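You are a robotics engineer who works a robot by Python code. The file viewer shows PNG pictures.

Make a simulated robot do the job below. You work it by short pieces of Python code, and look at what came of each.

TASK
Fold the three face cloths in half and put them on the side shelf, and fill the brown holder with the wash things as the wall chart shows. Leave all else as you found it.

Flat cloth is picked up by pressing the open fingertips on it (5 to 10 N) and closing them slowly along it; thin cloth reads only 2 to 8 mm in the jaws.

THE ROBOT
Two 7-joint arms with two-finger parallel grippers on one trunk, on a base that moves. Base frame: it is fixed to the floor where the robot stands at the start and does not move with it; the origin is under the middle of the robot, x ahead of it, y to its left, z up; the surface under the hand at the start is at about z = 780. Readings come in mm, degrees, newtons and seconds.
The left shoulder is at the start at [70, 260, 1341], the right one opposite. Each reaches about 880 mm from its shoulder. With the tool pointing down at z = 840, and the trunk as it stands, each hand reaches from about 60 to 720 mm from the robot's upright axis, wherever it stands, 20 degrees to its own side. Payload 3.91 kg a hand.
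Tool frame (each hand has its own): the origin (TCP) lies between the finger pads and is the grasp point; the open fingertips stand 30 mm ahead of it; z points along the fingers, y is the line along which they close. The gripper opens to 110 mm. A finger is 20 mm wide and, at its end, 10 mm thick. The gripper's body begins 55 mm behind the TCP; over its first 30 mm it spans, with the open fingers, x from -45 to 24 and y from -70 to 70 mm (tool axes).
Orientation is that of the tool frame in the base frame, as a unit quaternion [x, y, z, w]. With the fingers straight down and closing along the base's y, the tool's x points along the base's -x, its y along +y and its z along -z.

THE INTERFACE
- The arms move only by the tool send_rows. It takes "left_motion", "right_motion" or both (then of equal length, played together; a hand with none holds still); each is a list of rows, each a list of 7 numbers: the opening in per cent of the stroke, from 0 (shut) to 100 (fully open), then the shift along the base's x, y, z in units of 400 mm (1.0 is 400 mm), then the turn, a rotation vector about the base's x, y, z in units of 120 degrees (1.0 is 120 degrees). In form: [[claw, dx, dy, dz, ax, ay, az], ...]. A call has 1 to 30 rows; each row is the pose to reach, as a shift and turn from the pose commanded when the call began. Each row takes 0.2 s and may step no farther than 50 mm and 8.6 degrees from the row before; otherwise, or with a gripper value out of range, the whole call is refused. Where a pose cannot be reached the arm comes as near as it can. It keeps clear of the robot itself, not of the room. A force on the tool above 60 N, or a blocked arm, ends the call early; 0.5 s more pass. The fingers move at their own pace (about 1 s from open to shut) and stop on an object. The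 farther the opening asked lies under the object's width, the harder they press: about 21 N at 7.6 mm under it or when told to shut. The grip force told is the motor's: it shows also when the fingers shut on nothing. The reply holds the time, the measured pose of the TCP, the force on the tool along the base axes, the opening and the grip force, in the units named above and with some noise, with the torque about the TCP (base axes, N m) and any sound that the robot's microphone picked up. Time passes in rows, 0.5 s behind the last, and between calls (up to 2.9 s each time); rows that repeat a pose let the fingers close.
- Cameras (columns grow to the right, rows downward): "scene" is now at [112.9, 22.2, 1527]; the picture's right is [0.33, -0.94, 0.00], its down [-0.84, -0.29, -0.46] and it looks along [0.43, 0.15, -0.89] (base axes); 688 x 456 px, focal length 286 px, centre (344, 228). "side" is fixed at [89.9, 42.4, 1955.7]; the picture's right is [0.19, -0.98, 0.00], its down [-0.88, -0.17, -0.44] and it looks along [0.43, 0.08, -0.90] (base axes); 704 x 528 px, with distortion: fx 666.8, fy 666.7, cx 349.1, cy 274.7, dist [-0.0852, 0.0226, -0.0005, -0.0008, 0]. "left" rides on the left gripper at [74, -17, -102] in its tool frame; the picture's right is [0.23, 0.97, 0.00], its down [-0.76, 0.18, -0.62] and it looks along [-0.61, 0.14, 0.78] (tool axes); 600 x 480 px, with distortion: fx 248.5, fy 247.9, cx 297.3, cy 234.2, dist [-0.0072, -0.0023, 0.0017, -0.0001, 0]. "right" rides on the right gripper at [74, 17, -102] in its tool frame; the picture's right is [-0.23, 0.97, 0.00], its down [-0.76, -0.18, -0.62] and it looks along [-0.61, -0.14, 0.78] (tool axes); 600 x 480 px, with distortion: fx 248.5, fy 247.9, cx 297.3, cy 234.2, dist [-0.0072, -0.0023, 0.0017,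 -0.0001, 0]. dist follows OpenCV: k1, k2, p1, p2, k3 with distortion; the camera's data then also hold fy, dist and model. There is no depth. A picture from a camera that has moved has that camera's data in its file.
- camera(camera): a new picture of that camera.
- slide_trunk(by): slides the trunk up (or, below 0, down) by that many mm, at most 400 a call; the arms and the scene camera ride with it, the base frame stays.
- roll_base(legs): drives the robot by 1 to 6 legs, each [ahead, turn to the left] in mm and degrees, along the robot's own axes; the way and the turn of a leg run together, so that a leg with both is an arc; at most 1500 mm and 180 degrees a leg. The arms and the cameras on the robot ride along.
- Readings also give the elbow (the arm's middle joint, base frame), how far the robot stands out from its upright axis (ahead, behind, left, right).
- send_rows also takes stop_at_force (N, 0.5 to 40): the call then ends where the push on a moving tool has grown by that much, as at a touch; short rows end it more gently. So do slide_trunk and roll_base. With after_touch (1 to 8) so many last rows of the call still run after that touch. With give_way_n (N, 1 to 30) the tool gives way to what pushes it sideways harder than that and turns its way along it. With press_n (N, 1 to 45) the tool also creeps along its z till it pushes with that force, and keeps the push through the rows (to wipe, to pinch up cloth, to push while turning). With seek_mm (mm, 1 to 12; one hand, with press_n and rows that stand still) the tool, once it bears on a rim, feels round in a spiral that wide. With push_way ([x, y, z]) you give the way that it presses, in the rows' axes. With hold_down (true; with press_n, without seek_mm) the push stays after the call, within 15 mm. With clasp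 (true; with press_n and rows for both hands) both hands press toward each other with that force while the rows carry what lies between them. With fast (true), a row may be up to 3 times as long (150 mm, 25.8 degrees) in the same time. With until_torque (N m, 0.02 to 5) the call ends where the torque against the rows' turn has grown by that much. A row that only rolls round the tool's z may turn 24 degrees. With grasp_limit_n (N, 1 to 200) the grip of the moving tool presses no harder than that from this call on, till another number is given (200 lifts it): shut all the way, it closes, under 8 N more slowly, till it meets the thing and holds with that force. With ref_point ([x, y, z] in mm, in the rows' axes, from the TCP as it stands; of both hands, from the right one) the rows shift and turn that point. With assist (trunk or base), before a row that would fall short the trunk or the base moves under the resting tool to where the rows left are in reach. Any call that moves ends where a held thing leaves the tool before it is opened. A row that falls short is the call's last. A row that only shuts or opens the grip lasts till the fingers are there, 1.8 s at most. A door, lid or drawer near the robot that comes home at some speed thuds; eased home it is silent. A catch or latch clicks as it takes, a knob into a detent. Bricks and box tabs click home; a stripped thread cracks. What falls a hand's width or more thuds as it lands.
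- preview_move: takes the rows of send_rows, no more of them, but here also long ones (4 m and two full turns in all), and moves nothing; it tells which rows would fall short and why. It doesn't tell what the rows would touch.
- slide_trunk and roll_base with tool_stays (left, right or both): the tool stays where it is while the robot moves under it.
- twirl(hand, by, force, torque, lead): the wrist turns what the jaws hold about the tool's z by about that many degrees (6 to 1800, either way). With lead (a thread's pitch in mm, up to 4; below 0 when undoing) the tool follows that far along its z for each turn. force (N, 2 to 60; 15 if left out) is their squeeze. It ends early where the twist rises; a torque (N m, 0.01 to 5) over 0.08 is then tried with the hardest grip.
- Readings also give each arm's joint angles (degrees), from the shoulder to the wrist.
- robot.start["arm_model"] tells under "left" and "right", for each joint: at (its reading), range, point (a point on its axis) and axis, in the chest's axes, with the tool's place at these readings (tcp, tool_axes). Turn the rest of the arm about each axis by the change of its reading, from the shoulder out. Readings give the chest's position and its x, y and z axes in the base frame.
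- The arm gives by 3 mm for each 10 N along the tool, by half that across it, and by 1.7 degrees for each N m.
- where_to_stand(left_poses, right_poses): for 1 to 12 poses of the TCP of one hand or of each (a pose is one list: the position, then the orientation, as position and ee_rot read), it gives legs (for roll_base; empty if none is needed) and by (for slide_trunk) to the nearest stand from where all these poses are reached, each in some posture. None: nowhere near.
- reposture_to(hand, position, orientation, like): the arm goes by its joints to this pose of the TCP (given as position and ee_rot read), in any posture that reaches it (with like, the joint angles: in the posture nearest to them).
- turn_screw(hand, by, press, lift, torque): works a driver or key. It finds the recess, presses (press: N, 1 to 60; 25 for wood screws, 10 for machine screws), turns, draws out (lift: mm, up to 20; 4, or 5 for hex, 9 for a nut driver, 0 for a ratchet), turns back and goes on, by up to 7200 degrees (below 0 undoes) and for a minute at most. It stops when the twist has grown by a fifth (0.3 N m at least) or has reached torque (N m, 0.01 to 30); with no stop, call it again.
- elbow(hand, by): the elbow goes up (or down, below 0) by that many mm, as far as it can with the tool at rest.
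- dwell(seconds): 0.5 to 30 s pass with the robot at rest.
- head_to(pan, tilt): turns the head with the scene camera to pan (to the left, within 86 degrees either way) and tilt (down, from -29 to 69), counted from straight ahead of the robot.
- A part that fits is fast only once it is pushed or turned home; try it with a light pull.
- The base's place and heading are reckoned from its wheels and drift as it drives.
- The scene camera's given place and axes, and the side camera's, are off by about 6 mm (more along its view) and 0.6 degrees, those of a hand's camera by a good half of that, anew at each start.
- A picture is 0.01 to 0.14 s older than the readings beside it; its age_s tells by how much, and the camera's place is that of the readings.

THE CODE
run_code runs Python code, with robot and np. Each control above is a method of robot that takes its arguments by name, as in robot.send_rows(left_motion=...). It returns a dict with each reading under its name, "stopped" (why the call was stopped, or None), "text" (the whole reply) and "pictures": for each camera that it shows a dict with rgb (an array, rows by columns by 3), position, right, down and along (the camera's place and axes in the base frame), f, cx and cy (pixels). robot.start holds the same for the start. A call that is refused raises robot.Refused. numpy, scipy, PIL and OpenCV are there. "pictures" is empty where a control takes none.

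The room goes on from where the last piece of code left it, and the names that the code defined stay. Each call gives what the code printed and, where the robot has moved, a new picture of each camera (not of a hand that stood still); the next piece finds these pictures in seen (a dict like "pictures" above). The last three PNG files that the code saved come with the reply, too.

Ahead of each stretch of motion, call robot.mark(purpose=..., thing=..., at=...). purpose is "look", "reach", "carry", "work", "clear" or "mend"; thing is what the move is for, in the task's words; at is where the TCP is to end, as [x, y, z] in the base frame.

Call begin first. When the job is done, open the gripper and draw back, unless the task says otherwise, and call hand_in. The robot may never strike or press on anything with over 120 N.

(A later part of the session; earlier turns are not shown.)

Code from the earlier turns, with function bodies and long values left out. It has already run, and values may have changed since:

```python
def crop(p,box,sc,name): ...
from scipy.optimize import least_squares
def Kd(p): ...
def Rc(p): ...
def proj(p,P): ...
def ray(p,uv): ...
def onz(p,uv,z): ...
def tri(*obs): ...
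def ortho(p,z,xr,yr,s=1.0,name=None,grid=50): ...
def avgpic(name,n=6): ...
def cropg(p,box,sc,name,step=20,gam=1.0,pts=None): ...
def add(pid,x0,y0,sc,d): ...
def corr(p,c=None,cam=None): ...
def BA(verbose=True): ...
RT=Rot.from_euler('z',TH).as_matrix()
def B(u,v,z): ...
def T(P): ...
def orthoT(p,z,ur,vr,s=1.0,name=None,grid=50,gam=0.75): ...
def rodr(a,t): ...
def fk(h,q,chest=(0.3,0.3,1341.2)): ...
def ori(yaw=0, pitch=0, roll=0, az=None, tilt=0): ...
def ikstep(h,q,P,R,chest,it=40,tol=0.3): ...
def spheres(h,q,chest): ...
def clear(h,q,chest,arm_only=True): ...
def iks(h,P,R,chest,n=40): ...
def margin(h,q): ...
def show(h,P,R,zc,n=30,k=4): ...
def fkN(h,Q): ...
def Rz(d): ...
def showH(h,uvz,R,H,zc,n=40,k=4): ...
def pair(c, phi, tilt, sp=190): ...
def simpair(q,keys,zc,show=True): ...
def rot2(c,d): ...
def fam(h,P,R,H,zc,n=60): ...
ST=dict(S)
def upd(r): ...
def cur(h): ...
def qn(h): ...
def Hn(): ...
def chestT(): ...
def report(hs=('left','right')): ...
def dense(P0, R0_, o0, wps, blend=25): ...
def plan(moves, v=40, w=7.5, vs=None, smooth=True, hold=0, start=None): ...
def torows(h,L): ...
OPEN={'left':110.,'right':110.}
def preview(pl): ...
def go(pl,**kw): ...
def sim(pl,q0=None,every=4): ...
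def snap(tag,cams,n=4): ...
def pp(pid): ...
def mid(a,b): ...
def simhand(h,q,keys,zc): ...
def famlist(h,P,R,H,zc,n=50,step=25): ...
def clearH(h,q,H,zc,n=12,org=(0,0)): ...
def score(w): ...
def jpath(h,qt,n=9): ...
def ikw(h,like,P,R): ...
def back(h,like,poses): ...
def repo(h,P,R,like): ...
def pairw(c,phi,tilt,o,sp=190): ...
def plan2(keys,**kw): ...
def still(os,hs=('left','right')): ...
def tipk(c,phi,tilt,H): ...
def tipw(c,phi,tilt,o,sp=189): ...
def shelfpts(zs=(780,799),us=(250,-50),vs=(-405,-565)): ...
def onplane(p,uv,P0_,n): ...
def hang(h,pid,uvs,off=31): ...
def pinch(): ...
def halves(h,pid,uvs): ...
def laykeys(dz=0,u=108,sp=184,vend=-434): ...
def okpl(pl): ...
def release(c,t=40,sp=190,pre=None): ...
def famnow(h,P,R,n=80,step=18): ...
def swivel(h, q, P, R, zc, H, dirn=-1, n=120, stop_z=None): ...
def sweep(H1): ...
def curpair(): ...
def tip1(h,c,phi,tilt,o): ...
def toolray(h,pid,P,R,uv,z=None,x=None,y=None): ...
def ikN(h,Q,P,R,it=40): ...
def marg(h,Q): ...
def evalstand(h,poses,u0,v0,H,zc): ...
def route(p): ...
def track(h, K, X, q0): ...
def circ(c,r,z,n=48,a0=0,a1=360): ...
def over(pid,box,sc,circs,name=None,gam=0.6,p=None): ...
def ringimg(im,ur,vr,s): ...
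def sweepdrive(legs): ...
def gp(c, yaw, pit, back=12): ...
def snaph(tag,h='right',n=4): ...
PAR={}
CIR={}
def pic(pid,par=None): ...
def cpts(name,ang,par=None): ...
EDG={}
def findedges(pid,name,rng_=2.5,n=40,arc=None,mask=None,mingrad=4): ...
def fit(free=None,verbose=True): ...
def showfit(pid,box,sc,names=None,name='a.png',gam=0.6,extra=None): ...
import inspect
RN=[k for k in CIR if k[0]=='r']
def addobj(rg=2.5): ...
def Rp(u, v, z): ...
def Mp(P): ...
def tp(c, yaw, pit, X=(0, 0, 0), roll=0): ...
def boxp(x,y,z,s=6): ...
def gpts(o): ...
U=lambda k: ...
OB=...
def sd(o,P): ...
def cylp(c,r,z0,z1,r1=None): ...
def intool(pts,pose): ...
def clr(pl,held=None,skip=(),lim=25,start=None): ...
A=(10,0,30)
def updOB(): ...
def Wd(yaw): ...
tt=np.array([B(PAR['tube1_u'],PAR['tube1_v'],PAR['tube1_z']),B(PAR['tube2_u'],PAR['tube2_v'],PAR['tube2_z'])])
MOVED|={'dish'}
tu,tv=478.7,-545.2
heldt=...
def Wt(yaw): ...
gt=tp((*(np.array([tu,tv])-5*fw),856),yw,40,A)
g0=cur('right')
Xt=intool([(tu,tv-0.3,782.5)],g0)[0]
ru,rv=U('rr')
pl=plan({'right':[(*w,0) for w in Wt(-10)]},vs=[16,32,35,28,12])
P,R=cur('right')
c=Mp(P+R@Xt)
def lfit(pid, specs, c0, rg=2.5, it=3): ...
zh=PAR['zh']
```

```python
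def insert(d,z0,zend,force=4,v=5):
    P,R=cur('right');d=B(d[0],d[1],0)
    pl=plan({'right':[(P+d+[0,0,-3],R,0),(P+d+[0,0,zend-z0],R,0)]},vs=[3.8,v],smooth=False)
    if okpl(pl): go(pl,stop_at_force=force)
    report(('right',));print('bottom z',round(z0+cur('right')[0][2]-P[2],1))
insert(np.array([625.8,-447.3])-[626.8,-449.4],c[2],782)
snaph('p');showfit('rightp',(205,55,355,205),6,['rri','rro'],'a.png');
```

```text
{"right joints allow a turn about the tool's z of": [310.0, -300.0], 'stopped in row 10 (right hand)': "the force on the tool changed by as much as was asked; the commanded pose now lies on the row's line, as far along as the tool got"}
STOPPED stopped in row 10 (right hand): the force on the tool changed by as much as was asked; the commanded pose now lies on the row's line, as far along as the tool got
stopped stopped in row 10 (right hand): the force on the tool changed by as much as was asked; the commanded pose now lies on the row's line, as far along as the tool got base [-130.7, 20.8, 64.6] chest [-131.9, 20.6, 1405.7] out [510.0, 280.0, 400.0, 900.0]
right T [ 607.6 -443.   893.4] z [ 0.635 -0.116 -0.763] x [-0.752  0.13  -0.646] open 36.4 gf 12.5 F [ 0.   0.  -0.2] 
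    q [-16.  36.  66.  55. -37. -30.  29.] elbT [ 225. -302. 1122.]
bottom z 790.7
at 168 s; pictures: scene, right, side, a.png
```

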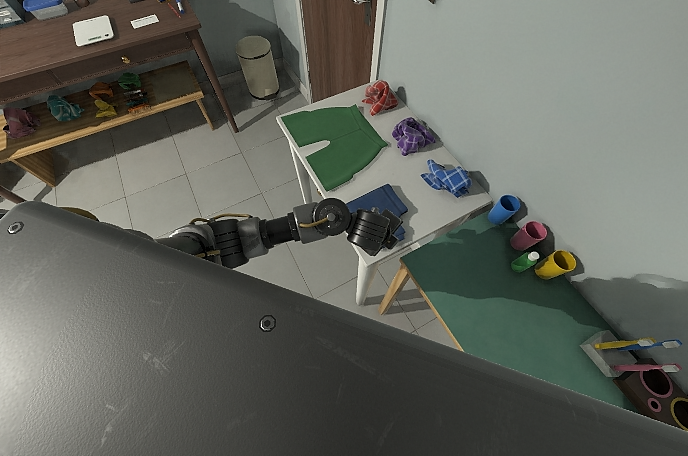

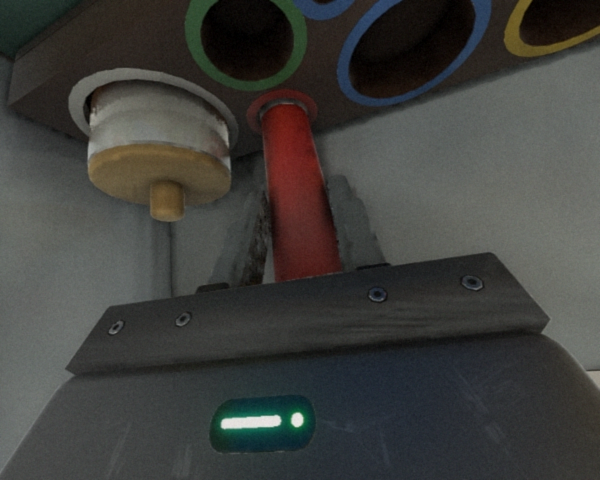

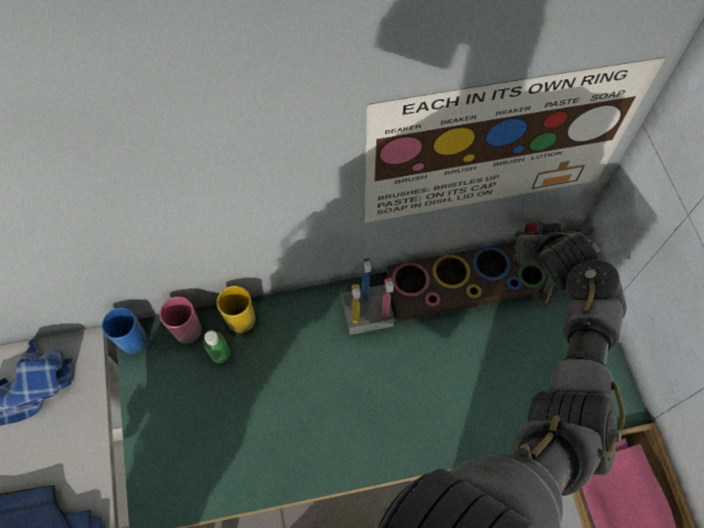

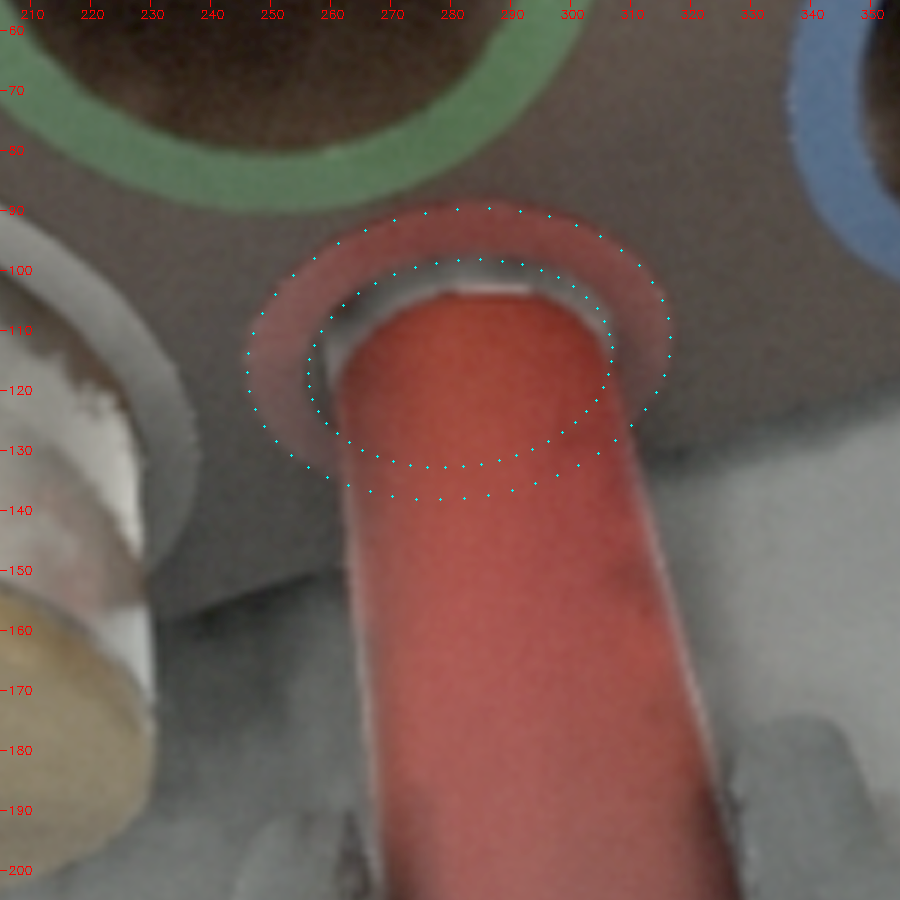

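```python
OB['tubec']=('c',(626,-447.5),15.5,790,850)
for i,s in enumerate((-14,-7,0,7,14)): OB[f'tube{i}']=('c',(626+s*0.17,-447.5+s),7,850,919)
OB['side']=('b',(150,657),(380,1200),(700,835))
def beak(k,yaw,zA=838,s=4):
    fw=np.array([np.cos(np.radians(yaw)),np.sin(np.radians(yaw))]);g=tp((*(np.array(U(k))-s*fw),zA),yaw,40,A)
    return g,(g[0]+B(*(-50*fw),18),g[1])
gb,pre=beak('kb',14)
P,R=cur('right');fw=T(R[:,2])[:2];fw/=np.linalg.norm(fw)
w1=(P+B(*(-35*fw),6),R)
Wp=[(*w1,50),(*tp((505,-370,905),-8,40),60),(*tp((478,-120,900),0,40),76),(*tp((495,215,895),10,40),80),(*pre,80)]
pl=plan({'right':Wp},vs=[18,38,46,46,34],start={'right':(P,R,50)});clr(pl,lim=30);q=sim(pl)
pl2=plan({'right':[(*gb,76)]},v=16,start={'right':(*pre,80)});clr(pl2,start=pre);q=sim(pl2,q0=q)
print(okpl({'right':pl['right']+pl2['right']}))
Xb=intool([(*U('kb'),782.5)],gb)[0];print(Xb)
for yaw in(0,-5,-10,-15,-20,-25):
    w=tp((*U('rb'),790.5),yaw,40,Xb);print(yaw,end=' ');clr({'right':[(*w,66)]},start=w,lim=30)
```

```text
rows 22 clear {'tube0': (2.1, 'fing', 1), 'tube4': (5.6, 'fing', 1), 'lotc': (8.7, 'fing', 19), 'tube1': (9.1, 'fing', 1), 'dish': (11.0, 'fing', 1), 'tube3': (12.7, 'fing', 1), 'lot': (15.4, 'fing', 19), 'kp': (16.1, 'fing', 21), 'tube2': (16.2, 'fing', 1), 'tubec': (17.3, 'fing', 1), 'wallB': (17.8, 'fing', 1), 'knob': (26.0, 'fing', 1), 'kb': (26.7, 'fing', 22)}
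sim right 22 rows; end [ 25. -15.   9.  64.  39. -39. -18.] min wall,tab,body,err,marg [ 89. 151.  36.   0.   7.] elbT [ 303.   43. 1087.]
rows 5 clear {'kb': (8.9, 'fing', 5), 'side': (12.4, 'fing', 5), 'kp': (16.0, 'fing', 3), 'wallB': (22.0, 'fing', 5)}
sim right 5 rows; end [ 34. -10.  13.  45.  32. -32. -11.] min wall,tab,body,err,marg [103. 133.  56.   0.   9.] elbT [ 360.   56. 1115.]
True
[42.6 -0.  75.1]
0 rows 1 clear {'tube4': (9.0, 'fing', 1), 'tube3': (13.4, 'fing', 1), 'tubec': (15.5, 'fing', 1), 'tube2': (19.0, 'fing', 1), 'tube1': (25.3, 'fing', 1), 'hold': (30.0, 'fing', 1)}
-5 rows 1 clear {'tube4': (9.2, 'fing', 1), 'tube3': (15.7, 'fing', 1), 'tubec': (15.9, 'fing', 1), 'tube2': (21.1, 'fing', 1), 'tube1': (26.8, 'fing', 1), 'wallB': (27.0, 'fing', 1), 'hold': (30.0, 'fing', 1)}
-10 rows 1 clear {'tube4': (10.5, 'fing', 1), 'tube3': (16.3, 'fing', 1), 'tubec': (16.7, 'fing', 1), 'tube2': (22.6, 'fing', 1), 'wallB': (23.4, 'fing', 1), 'tube1': (29.2, 'fing', 1), 'hold': (30.0, 'fing', 1)}
-15 rows 1 clear {'tube4': (12.8, 'fing', 1), 'tubec': (17.5, 'fing', 1), 'tube3': (17.8, 'fing', 1), 'wallB': (19.8, 'fing', 1), 'tube2': (23.6, 'fing', 1), 'tube1': (29.9, 'fing', 1), 'hold': (30.0, 'fing', 1)}
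-20 rows 1 clear {'tube4': (15.8, 'fing', 1), 'wallB': (16.4, 'fing', 1), 'tubec': (19.1, 'fing', 1), 'tube3': (20.1, 'fing', 1), 'tube2': (25.5, 'fing', 1), 'hold': (30.0, 'fing', 1)}
-25 rows 1 clear {'wallB': (13.2, 'fing', 1), 'tube4': (19.2, 'fing', 1), 'tubec': (21.3, 'fing', 1), 'tube3': (23.0, 'fing', 1), 'tube2': (27.9, 'fing', 1), 'hold': (30.0, 'fing', 1)}
at 168 s; pictures: scene, side
```

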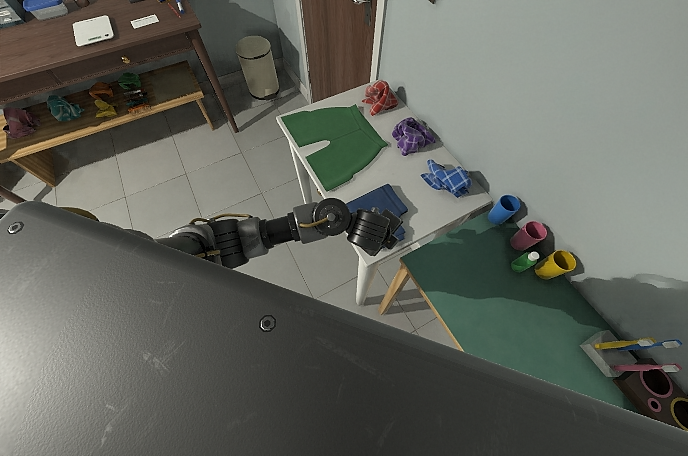

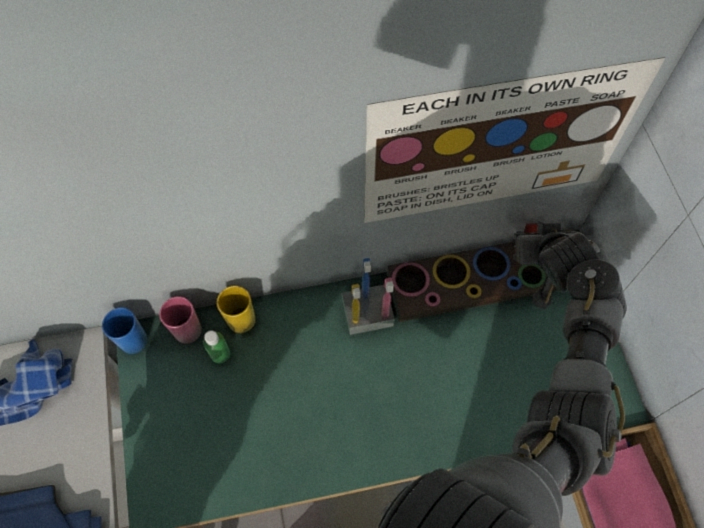

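```python
robot.mark(purpose='clear',thing='paste',at=w1[0].tolist())
upd(robot.send_rows(**still([54],('right',))));OPEN['right']=54;print(ST['right_opening'])
Wp=[(*w1,54),(*tp((505,-370,908),-8,40),60),(*tp((476,-120,905),0,40),76),(*tp((485,225,905),10,40),80),(*pre,80)]
pl=plan({'right':Wp},vs=[18,38,46,46,34]);clr(pl,lim=20)
if ST['right_opening']>51 and okpl(pl):
    robot.mark(purpose='reach',thing='blue beaker',at=gb[0].tolist());go(pl)
report(('right',));snaph('q');print(T(cur('right')[0]-pre[0]))
PAR.update(Rkb=25.);CIR.update(kbb=('kb_u','kb_v','zt','Rkb'),kpb=('kp_u','kp_v','zt','Rkb'),kyb=('ky_u','ky_v','zt','Rkb'))
showfit('rightq',(40,40,440,290),3.6,['kbo','kpo','kyo','kbb','kpb','lc'],'a.png');
```

```text
54.3
rows 22 clear {'tube0': (3.7, 'fing', 1), 'tube4': (7.8, 'fing', 1), 'dish': (10.8, 'fing', 1), 'tube1': (10.8, 'fing', 1), 'tube3': (14.9, 'fing', 1), 'tube2': (17.9, 'fing', 1), 'wallB': (18.2, 'fing', 1), 'tubec': (18.4, 'fing', 1), 'kp': (18.9, 'fing', 21)}
{"right joints allow a turn about the tool's z of": [10.0, -360.0]}
stopped None base [-130.7, 20.8, 64.6] chest [-132.9, 20.9, 1406.2] out [700.0, 280.0, 400.0, 330.0]
right T [550.6 305.7 886. ] z [ 0.621  0.157 -0.767] x [-0.745 -0.183 -0.641] open 80.4 gf 0.0 F [-0.2  0.1 -0.2] 
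    q [ 24.  -8.  -5.  64.  39. -46.  -4.] elbT [ 209.   82. 1076.]
[-0.7  0.3  0.6]
at 174 s; pictures: scene, right, side, a.png
```

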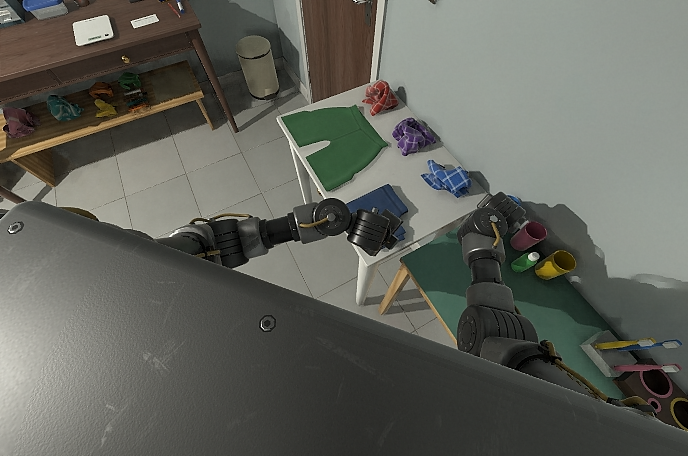

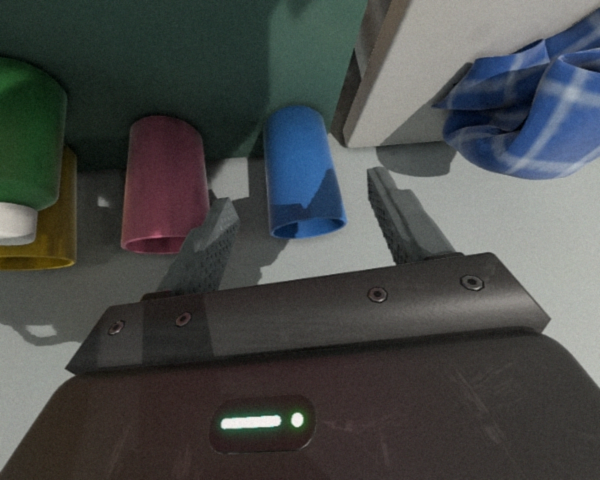

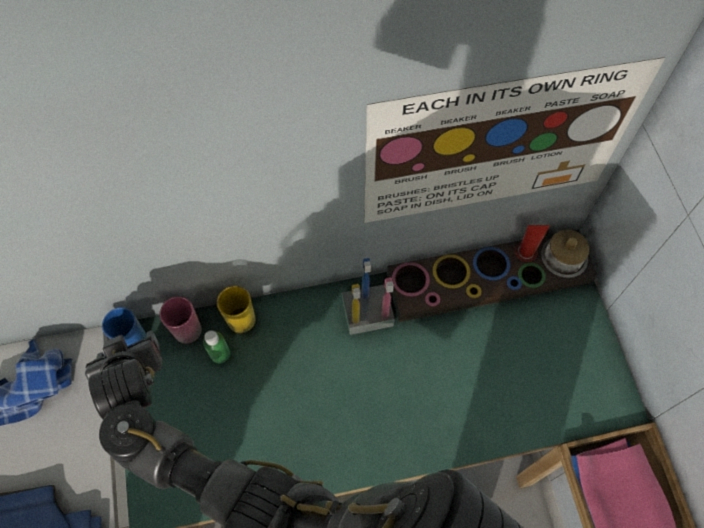

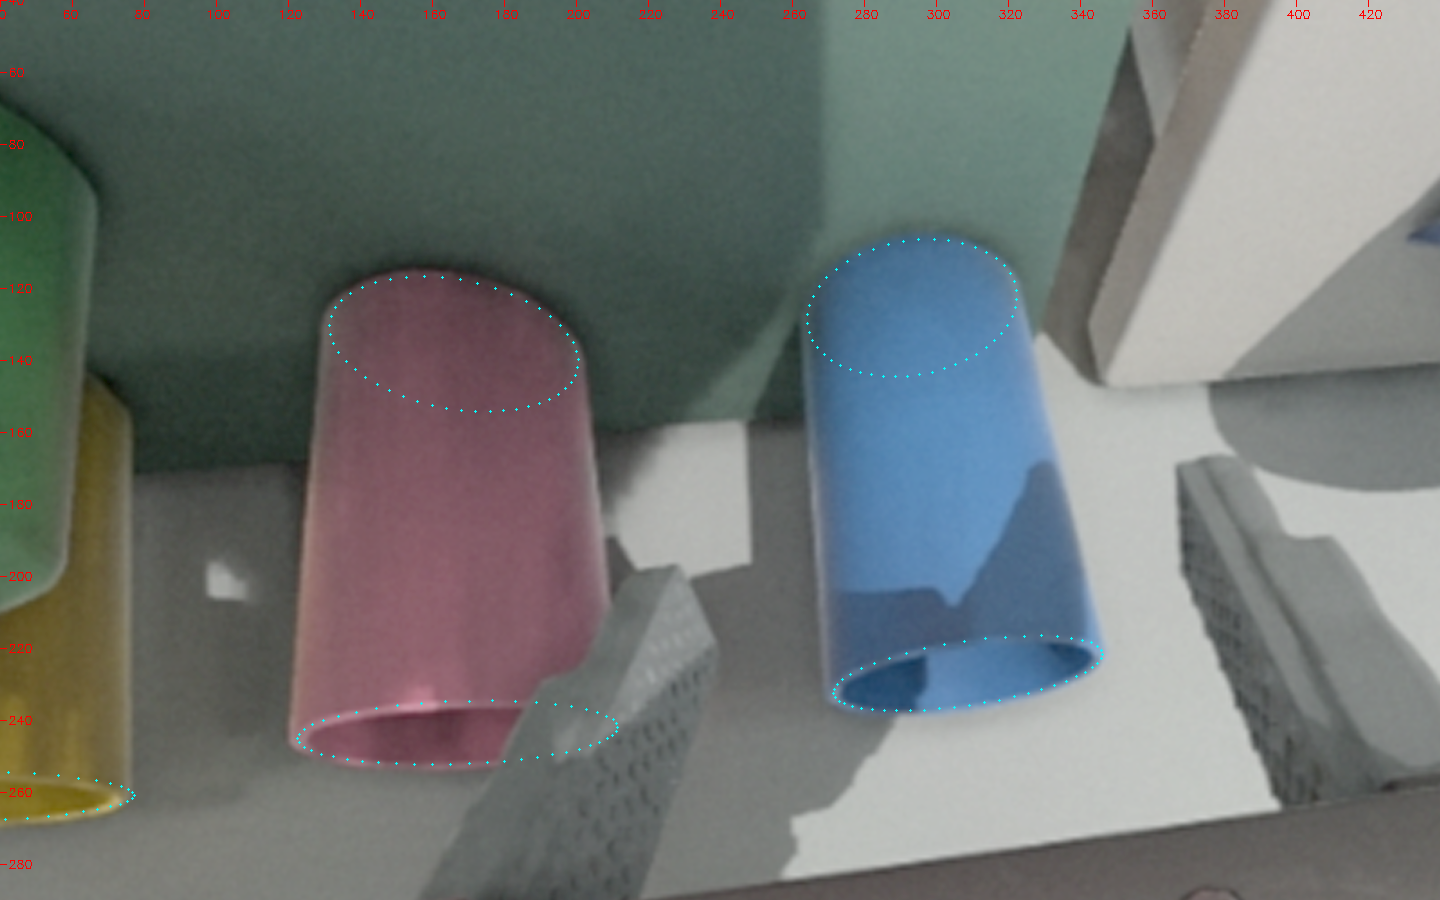

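```python
q=pic('rightq');d=ray(q,(347,146.5)) if True else None
o=T(np.array(q['position']));dd=T(np.array(d).reshape(-1)[-3:]);print('side table corner',o+dd*(655-o[0])/dd[0])
cb=lfit('rightq',[(PAR['zk'],29.3,(0,360)),(PAR['zt'],26,(110,280))],U('kb'));PAR['kb_u'],PAR['kb_v']=cb
gb,pre=beak('kb',14)
pl=plan({'right':[(*gb,74)]},v=16);clr(pl)
```

```text
side table corner [655.  381.2 778.7]
rightq centre [612.3 321.3] n 54 med 0.34
rows 5 clear {'kb': (7.9, 'fing', 5), 'side': (13.5, 'fing', 5), 'kp': (16.7, 'fing', 3), 'wallB': (21.9, 'fing', 5)}
at 174 s; pictures: none, as the robot has not moved
```

```python
OB['side']=('b',(150,657),(378,1200),(700,783))
def grip(pl):
    if not okpl(pl): return False
    go(pl)
    if ST['stopped']: return False
    upd(robot.send_rows(**still([0],('right',)),grasp_limit_n=14));OPEN['right']=0;report(('right',));return True
def carry(W,vs,held,o,thing,end,lim=25):
    pl=plan({'right':[(*w,0) for w in W]},vs=vs);clr({'right':[(p,r,o) for p,r,_ in pl['right']]},held,skip=('table',),lim=lim);sim(pl);return pl
if grip(pl):
    snaph('r');g0=cur('right');Xb=intool([(*U('kb'),782.5)],g0)[0];print(Xb);Xb[1]=0
    held=intool(cylp(U('kb'),26,782.5,872.5,29.3),g0);OB.pop('kb');bu,bv=U('rb')
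    W=[tp((604,319,803),14,40,Xb),tp((520,295,822),13,40,Xb),tp((482,190,835),9,40,Xb),tp((482,-130,848),-2,40,Xb),tp((535,-320,852),-11,40,Xb),tp((bu-7,bv+3,840),-13,40,Xb),tp((bu,bv,826),-13,40,Xb)]
    pl=carry(W,[16,34,42,44,42,30,12],held,56,'blue beaker',None)
    print(okpl(pl))
```

```text
{"right joints allow a turn about the tool's z of": [70.0, -350.0]}
stopped None base [-130.7, 20.8, 64.6] chest [-133.4, 20.6, 1406.2] out [740.0, 280.0, 400.0, 340.0]
right T [600.5 317.3 867.5] z [ 0.624  0.157 -0.765] x [-0.743 -0.183 -0.644] open 58.0 gf 12.4 F [-1.3  0.7  2. ] 
    q [ 33.  -6.  -0.  45.  30. -38.   3.] elbT [ 258.  105. 1107.]
[43.  -0.1 74.9]
rows 24 clear {'hold': (9.9, 'held', 24), 'wallB': (12.5, 'held', 24), 'tube4': (15.0, 'fing', 24), 'tube3': (20.9, 'fing', 24)}
sim right 24 rows; end [-25.  34.  50.  76. -31. -37.  54.] min wall,tab,body,err,marg [105. 140.  54.   0.  15.] elbT [ 299. -391. 1124.]
True
at 177 s; pictures: scene, right, side
```

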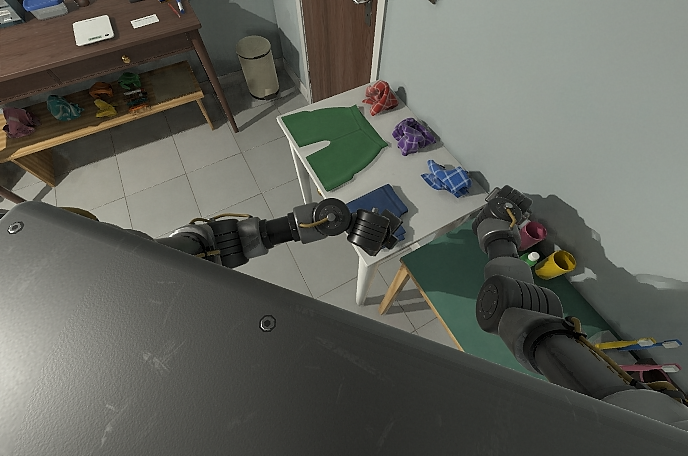

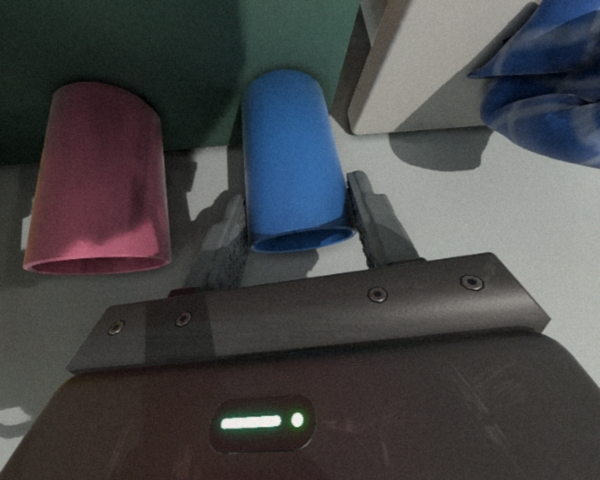

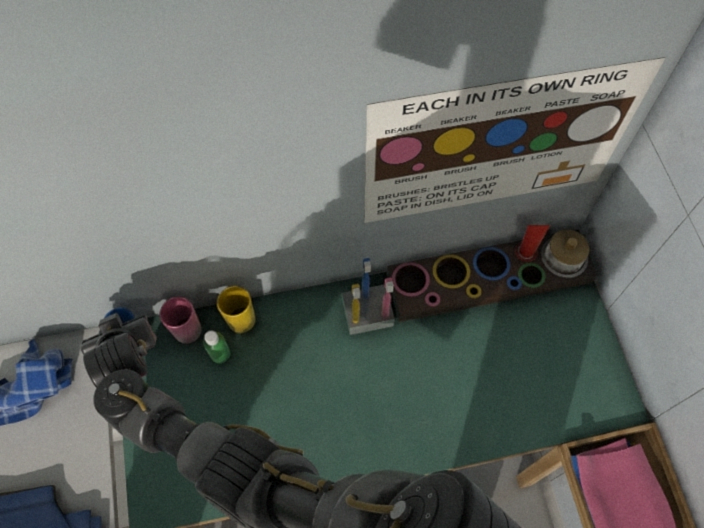

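```python
robot.mark(purpose='carry',thing='blue beaker',at=tp((bu,bv,790.5),-13,40,Xb)[0].tolist());go(pl)
report(('right',));snaph('s')
P,R=cur('right');c=Mp(P+R@Xb);print(c,bu,bv)
cr=lfit('rights',[(zh,PAR['r_k'],(75,260)),(zh,PAR['R_k'],(65,270))],(bu,bv))
cc=lfit('rights',[(c[2],26,(85,250)),(c[2]+90,29.6,(0,360))],c)
showfit('rights',(200,10,380,270),4,RN,'a.png',extra=np.vstack([circ(cc,26,c[2]),circ(cc,29.6,c[2]+90)]));
```

```text
{"right joints allow a turn about the tool's z of": [330.0, -300.0]}
stopped None base [-130.7, 20.8, 64.6] chest [-132.4, 20.8, 1405.7] out [510.0, 280.0, 400.0, 850.0]
right T [ 599.3 -370.5  910.5] z [ 0.625 -0.143 -0.767] x [-0.748  0.169 -0.642] open 57.8 gf 12.2 F [-0.5  0.7 -1. ] 
    q [-24.  33.  51.  76. -32. -37.  52.] elbT [ 186. -316. 1120.]
[ 615.3 -373.7  825.5] 615.1123389530073 -373.503905952986
rights centre [ 614.5 -373.2] n 60 med 0.4
rights centre [ 615.9 -373.6] n 52 med 0.29
at 183 s; pictures: scene, right, side, a.png
```

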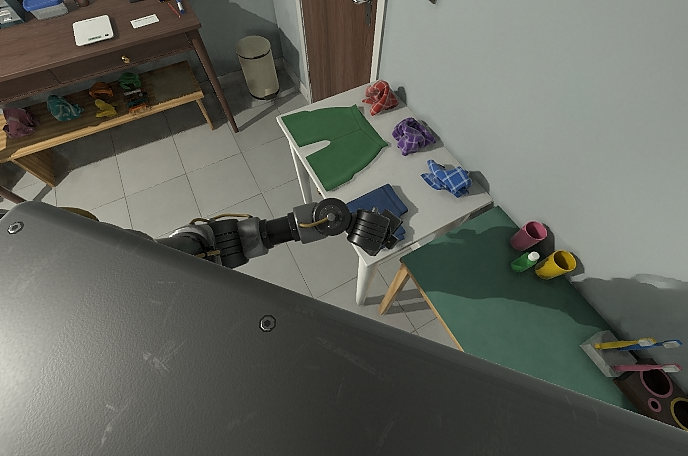

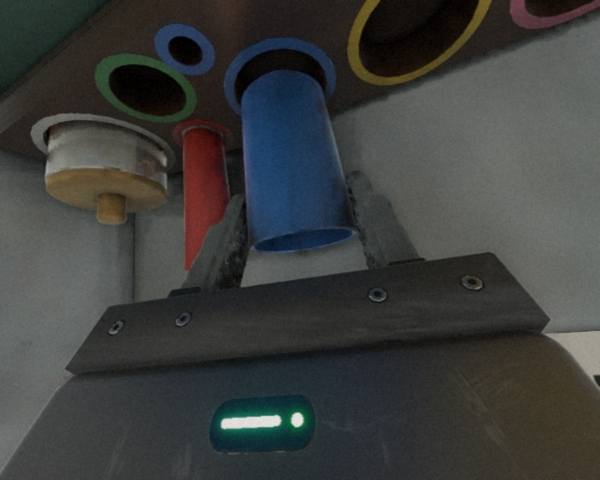

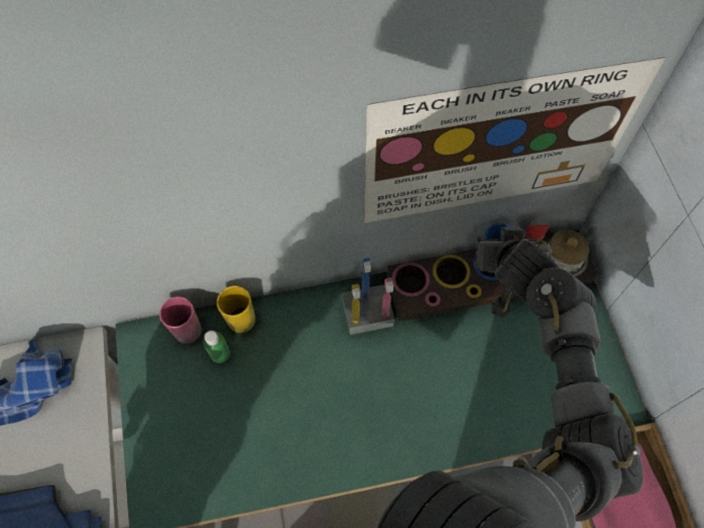

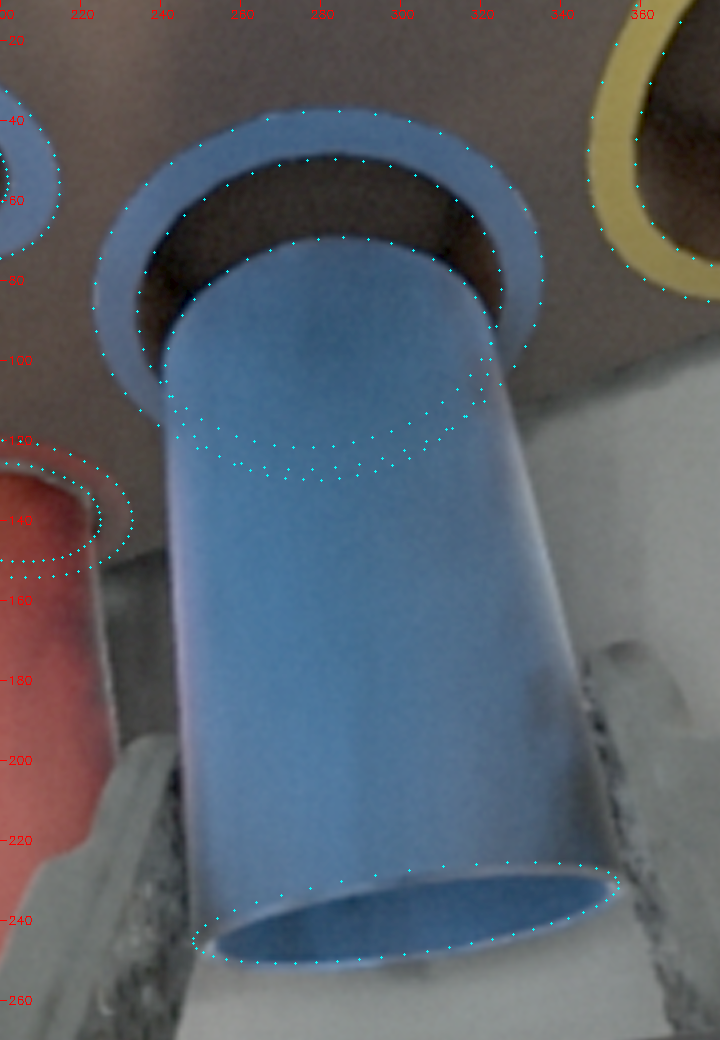

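```python
insert((cr-cc)*0.85,c[2],782)
snaph('t')
```

```text
{"right joints allow a turn about the tool's z of": [310.0, -300.0], 'stopped in row 9 (right hand)': "the force on the tool changed by as much as was asked; the commanded pose now lies on the row's line, as far along as the tool got"}
STOPPED stopped in row 9 (right hand): the force on the tool changed by as much as was asked; the commanded pose now lies on the row's line, as far along as the tool got
stopped stopped in row 9 (right hand): the force on the tool changed by as much as was asked; the commanded pose now lies on the row's line, as far along as the tool got base [-130.7, 20.8, 64.6] chest [-132.3, 20.7, 1405.6] out [510.0, 280.0, 400.0, 850.0]
right T [ 599.  -370.6  874.9] z [ 0.627 -0.142 -0.766] x [-0.747  0.17  -0.643] open 57.8 gf 12.1 F [-0.1  0.1 -0.3] 
    q [-22.  33.  48.  70. -26. -33.  48.] elbT [ 192. -305. 1113.]
bottom z 789.9
at 185 s; pictures: scene, right, side
```

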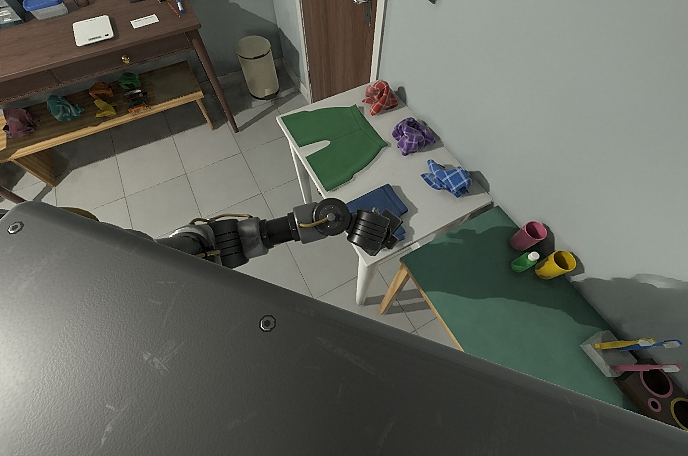

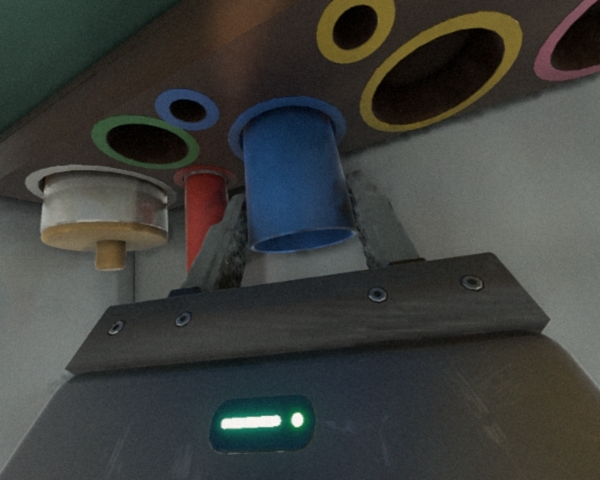

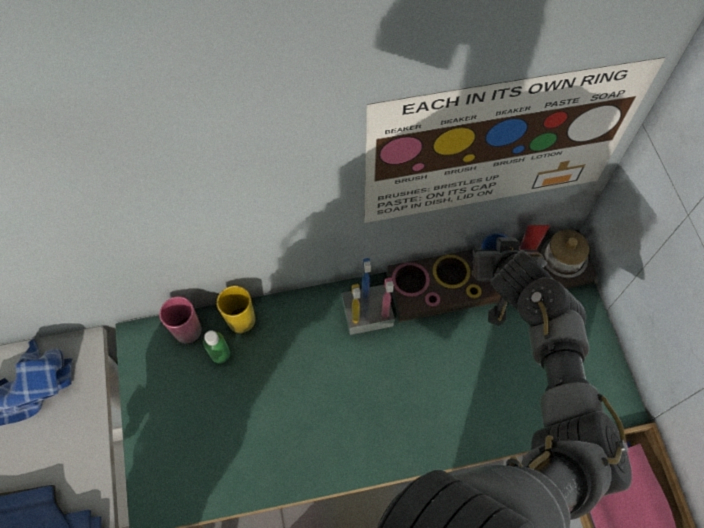

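```python
OB['kb']=('c',(615,-373.5),29.6,790,880.5);MOVED|={'kb'}
PAR.update(Rlb=18.,zls=851.);CIR.update(lob=('lot_u','lot_v','zt','Rlb'))
for r in(17.5,18,18.5):
    cl=lfit('rightd',[(PAR['zt'],r,(190,285))],U('lot'));cl=lfit('righti',[(PAR['zt'],r,(150,290))],U('lot'));cl=lfit('rightc',[(PAR['zt'],r,(70,200))],U('lot'))
gl,pre=beak('lot',6,826,4)
Xl=intool([(*U('lot'),782.5)],gl)[0];print(Xl)
for yaw in(0,-5,-10,-15,-20,-25):
    w=tp((*U('rg'),790.3),yaw,40,Xl);print(yaw,end=' ');clr({'right':[(*w,44)]},start=w,lim=25)
def leave(o,back=38,up=8):
    P,R=cur('right');fw=T(R[:,2])[:2];fw/=np.linalg.norm(fw);return (P+B(*(-back*fw),up),R,o)
w1=leave(68,45)
Wp=[w1,(*tp((500,-300,895),-8,40),62),(*tp((474,-110,895),-1,40),56),(*tp((474,100,885),5,40),56),(*pre,56)]
pl=plan({'right':Wp},vs=[20,38,46,46,30],start={'right':(*cur('right'),68)});clr(pl,lim=25);q=sim(pl)
clr(plan({'right':[(*gl,54)]},v=16,start={'right':(*pre,56)}),start=pre);print(okpl(pl))
```

```text
rightd centre [551.5 162.4] n 18 med 0.13
righti centre [551.2 161.2] n 20 med 0.6
rightc centre [551.5 163.6] n 20 med 0.28
rightd centre [551.7 162.9] n 19 med 0.11
righti centre [551.6 160. ] n 19 med 0.33
rightc centre [552.  163.1] n 23 med 0.35
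rightd centre [551.9 163.4] n 19 med 0.16
righti centre [552.1 160.1] n 22 med 0.28
rightc centre [552.3 162.5] n 21 med 0.4
[34.9 -0.  65.9]
0 rows 1 clear {'dish': (8.4, 'fing', 1), 'kb': (15.8, 'fing', 1), 'hold': (17.8, 'fing', 1)}
-5 rows 1 clear {'dish': (8.6, 'fing', 1), 'kb': (15.0, 'fing', 1), 'hold': (17.8, 'fing', 1)}
-10 rows 1 clear {'dish': (9.2, 'fing', 1), 'kb': (14.6, 'fing', 1), 'hold': (17.8, 'fing', 1)}
-15 rows 1 clear {'dish': (10.2, 'fing', 1), 'kb': (12.9, 'fing', 1), 'hold': (17.8, 'fing', 1)}
-20 rows 1 clear {'kb': (11.5, 'fing', 1), 'dish': (11.7, 'fing', 1), 'hold': (17.8, 'fing', 1), 'tubec': (24.4, 'fing', 1)}
-25 rows 1 clear {'kb': (10.7, 'fing', 1), 'dish': (13.5, 'fing', 1), 'hold': (17.8, 'fing', 1), 'tubec': (22.3, 'fing', 1)}
rows 17 clear {'kb': (4.2, 'fing', 1), 'tube4': (13.1, 'fing', 1), 'tubec': (17.4, 'fing', 1), 'tube3': (17.8, 'fing', 1), 'tube2': (23.5, 'fing', 1), 'wallB': (23.8, 'fing', 1)}
sim right 17 rows; end [  3.  -2.  -7.  92.  48. -52.  -7.] min wall,tab,body,err,marg [115. 139.  80.   0.  21.] elbT [ 252. -105. 1029.]
rows 5 clear {'lot': (9.0, 'fing', 5), 'ky': (15.7, 'fing', 5), 'lotc': (16.1, 'fing', 5)}
True
at 185 s; pictures: scene, side
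```

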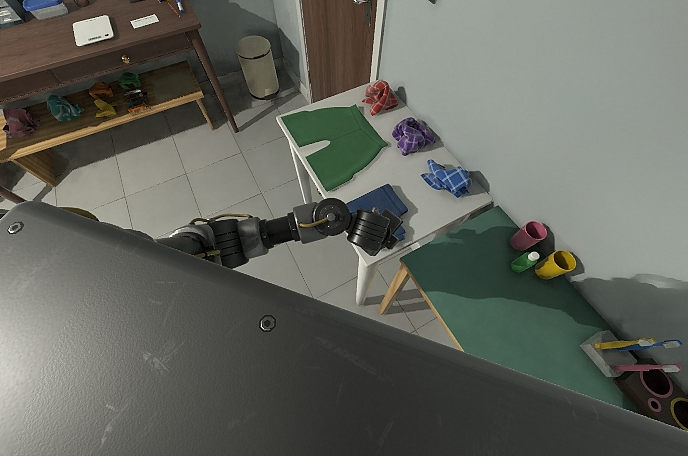

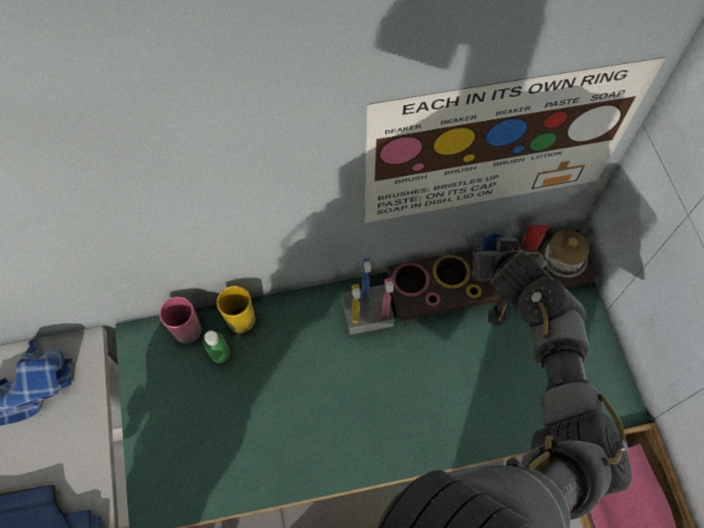

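```python
def release(o,thing,at):
    robot.mark(purpose='clear',thing=thing,at=at.tolist())
    upd(robot.send_rows(**still([o],('right',))));OPEN['right']=o;print('open',ST['right_opening']);return ST['right_opening']>o-3
PAR['lot_u'],PAR['lot_v']=552,162.8;updOB();gl,pre=beak('lot',6,826,4)
Wp[0]=leave(70,48);Wp[-1]=(*pre,56)
if release(70,'blue beaker',Wp[0][0]):
    pl=plan({'right':Wp},vs=[20,38,46,46,30])
    if okpl(pl):
        robot.mark(purpose='reach',thing='lotion',at=gl[0].tolist());go(pl)
report(('right',));snaph('u')
for r in(17.5,18,18.5): cl=lfit('rightu',[(PAR['zt'],r,(100,280))],U('lot'))
showfit('rightu',(170,60,450,290),4,['kpo','kyo','kyb','kpb','lc','lob'],'a.png');
```

```text
open 69.9
{"right joints allow a turn about the tool's z of": [30.0, -360.0]}
stopped None base [-130.7, 20.8, 64.6] chest [-132.7, 20.7, 1406.2] out [550.0, 280.0, 400.0, 390.0]
right T [488.8 156.1 873.6] z [ 0.642  0.063 -0.764] x [-0.761 -0.076 -0.645] open 55.9 gf 0.0 F [-0.3  0.3 -0.4] 
    q [  2.  -2.  -7.  92.  48. -52.  -7.] elbT [ 137.  -34. 1030.]
rightu centre [551.7 162.7] n 24 med 0.49
rightu centre [552.5 162.5] n 23 med 0.41
rightu centre [553.2 162.6] n 23 med 0.24
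at 190 s; pictures: scene, right, side, a.png
```

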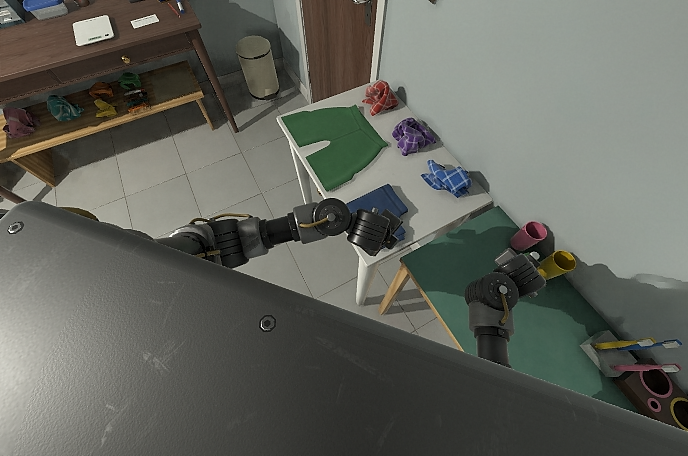

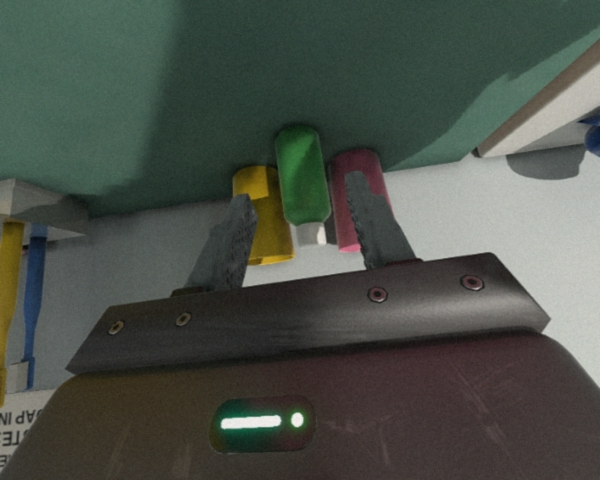

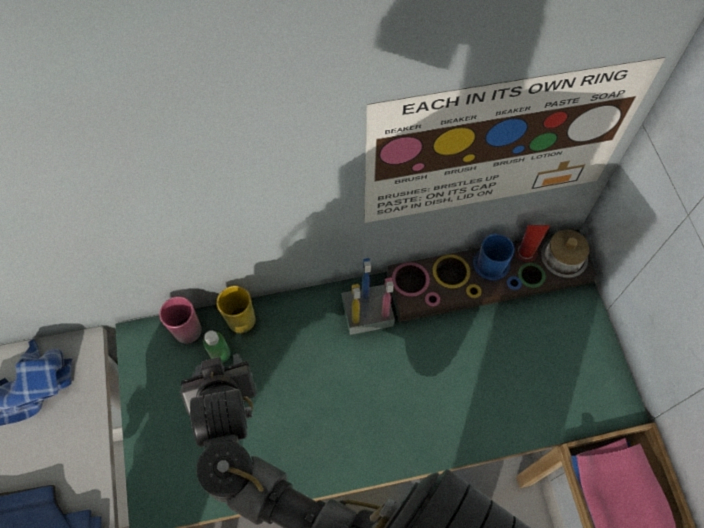

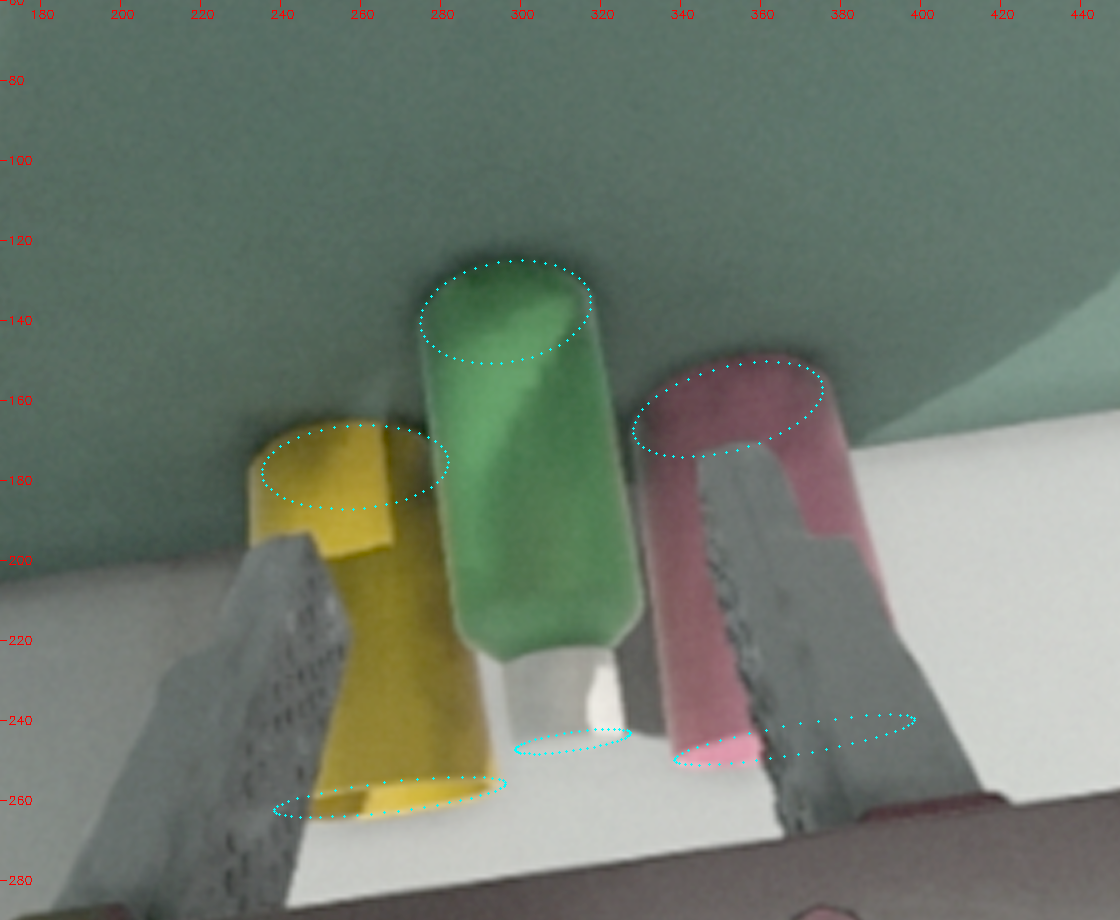

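```python
PAR['lot_u'],PAR['lot_v']=553.3,162.6;PAR['ky_v']=114.6;PAR['ky_u']=612;updOB();gl,pre=beak('lot',6,826,4)
pl=plan({'right':[(*gl,52)]},v=16);clr(pl)
if grip(pl):
    snaph('v');g0=cur('right');Xl=intool([(*U('lot'),782.5)],g0)[0];print(Xl);Xl[1]=0
    held=intool(np.vstack([cylp(U('lot'),18.6,782.5,853),cylp(U('lot'),11,853,875)]),g0);OB.pop('lot');OB.pop('lotc');gu,gv=U('rg')
    W=[tp((547,161,800),6,40,Xl),tp((495,100,825),4,40,Xl),tp((488,-130,845),-4,40,Xl),tp((520,-380,850),-14,40,Xl),tp((gu-7,gv+3,840),-16,40,Xl),tp((gu,gv,826),-16,40,Xl)]
    pl=carry(W,[16,34,44,44,30,12],held,37,'lotion',None,lim=30)
    if 34<ST['right_opening']<39 and okpl(pl):
        robot.mark(purpose='carry',thing='lotion',at=tp((gu,gv,790.5),-16,40,Xl)[0].tolist());go(pl)
        report(('right',));snaph('w')
        P,R=cur('right');c=Mp(P+R@Xl);print(c,gu,gv)
        cr=lfit('rightw',[(zh,PAR['r_g'],(70,260)),(zh,PAR['R_g'],(60,270))],(gu,gv))
        for r in(18.3,18.9,18.6): cc=lfit('rightw',[(c[2],r,(80,250))],c)
        showfit('rightw',(215,30,365,280),4,RN,'a.png',extra=np.vstack([circ(cc,18.6,c[2]),circ(cc,11,c[2]+92)]));
```

```text
rows 5 clear {'lot': (8.0, 'fing', 5), 'lotc': (15.1, 'fing', 5), 'ky': (16.1, 'fing', 5)}
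{"right joints allow a turn about the tool's z of": [40.0, -360.0]}
stopped None base [-130.7, 20.8, 64.6] chest [-132.9, 20.9, 1406.2] out [580.0, 280.0, 400.0, 410.0]
right T [539.9 161.4 855.6] z [ 0.634  0.071 -0.77 ] x [-0.766 -0.081 -0.638] open 36.0 gf 11.9 F [-0.6  0.1 -0.3] 
    q [  8.  -0.  -1.  81.  36. -50.   1.] elbT [ 172.  -18. 1036.]
[34.7 -0.5 66.2]
rows 20 clear {'hold': (9.9, 'held', 20), 'tubec': (17.2, 'held', 20), 'kb': (18.3, 'fing', 20), 'ky': (20.3, 'fing', 1), 'dish': (24.3, 'held', 20), 'tube2': (25.8, 'held', 20), 'tube1': (26.1, 'held', 20), 'tube0': (26.9, 'held', 20), 'tube3': (26.9, 'held', 20), 'kp': (28.5, 'fing', 1), 'tube4': (28.6, 'held', 20)}
sim right 20 rows; end [-30.  32.  57.  72. -32. -30.  51.] min wall,tab,body,err,marg [ 95. 128.  83.   0.  23.] elbT [ 273. -405. 1131.]
{"right joints allow a turn about the tool's z of": [320.0, -310.0]}
stopped None base [-130.7, 20.8, 64.6] chest [-132.2, 20.8, 1405.6] out [510.0, 280.0, 400.0, 860.0]
right T [ 558.6 -437.6  899. ] z [ 0.621 -0.177 -0.764] x [-0.735  0.206 -0.646] open 36.0 gf 11.7 F [-0.1  0.1 -1.4] 
    q [-30.  32.  57.  72. -32. -30.  51.] elbT [ 159. -335. 1132.]
[ 575.9 -442.2  826.1] 575.1461156799356 -441.7497627213581
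rightw centre [ 575.  -441.5] n 60 med 0.17
rightw centre [ 575.9 -441.5] n 30 med 0.2
rightw centre [ 576.6 -441.7] n 30 med 0.39
rightw centre [ 576.3 -441.7] n 30 med 0.33
at 197 s; pictures: scene, right, side, a.png
```

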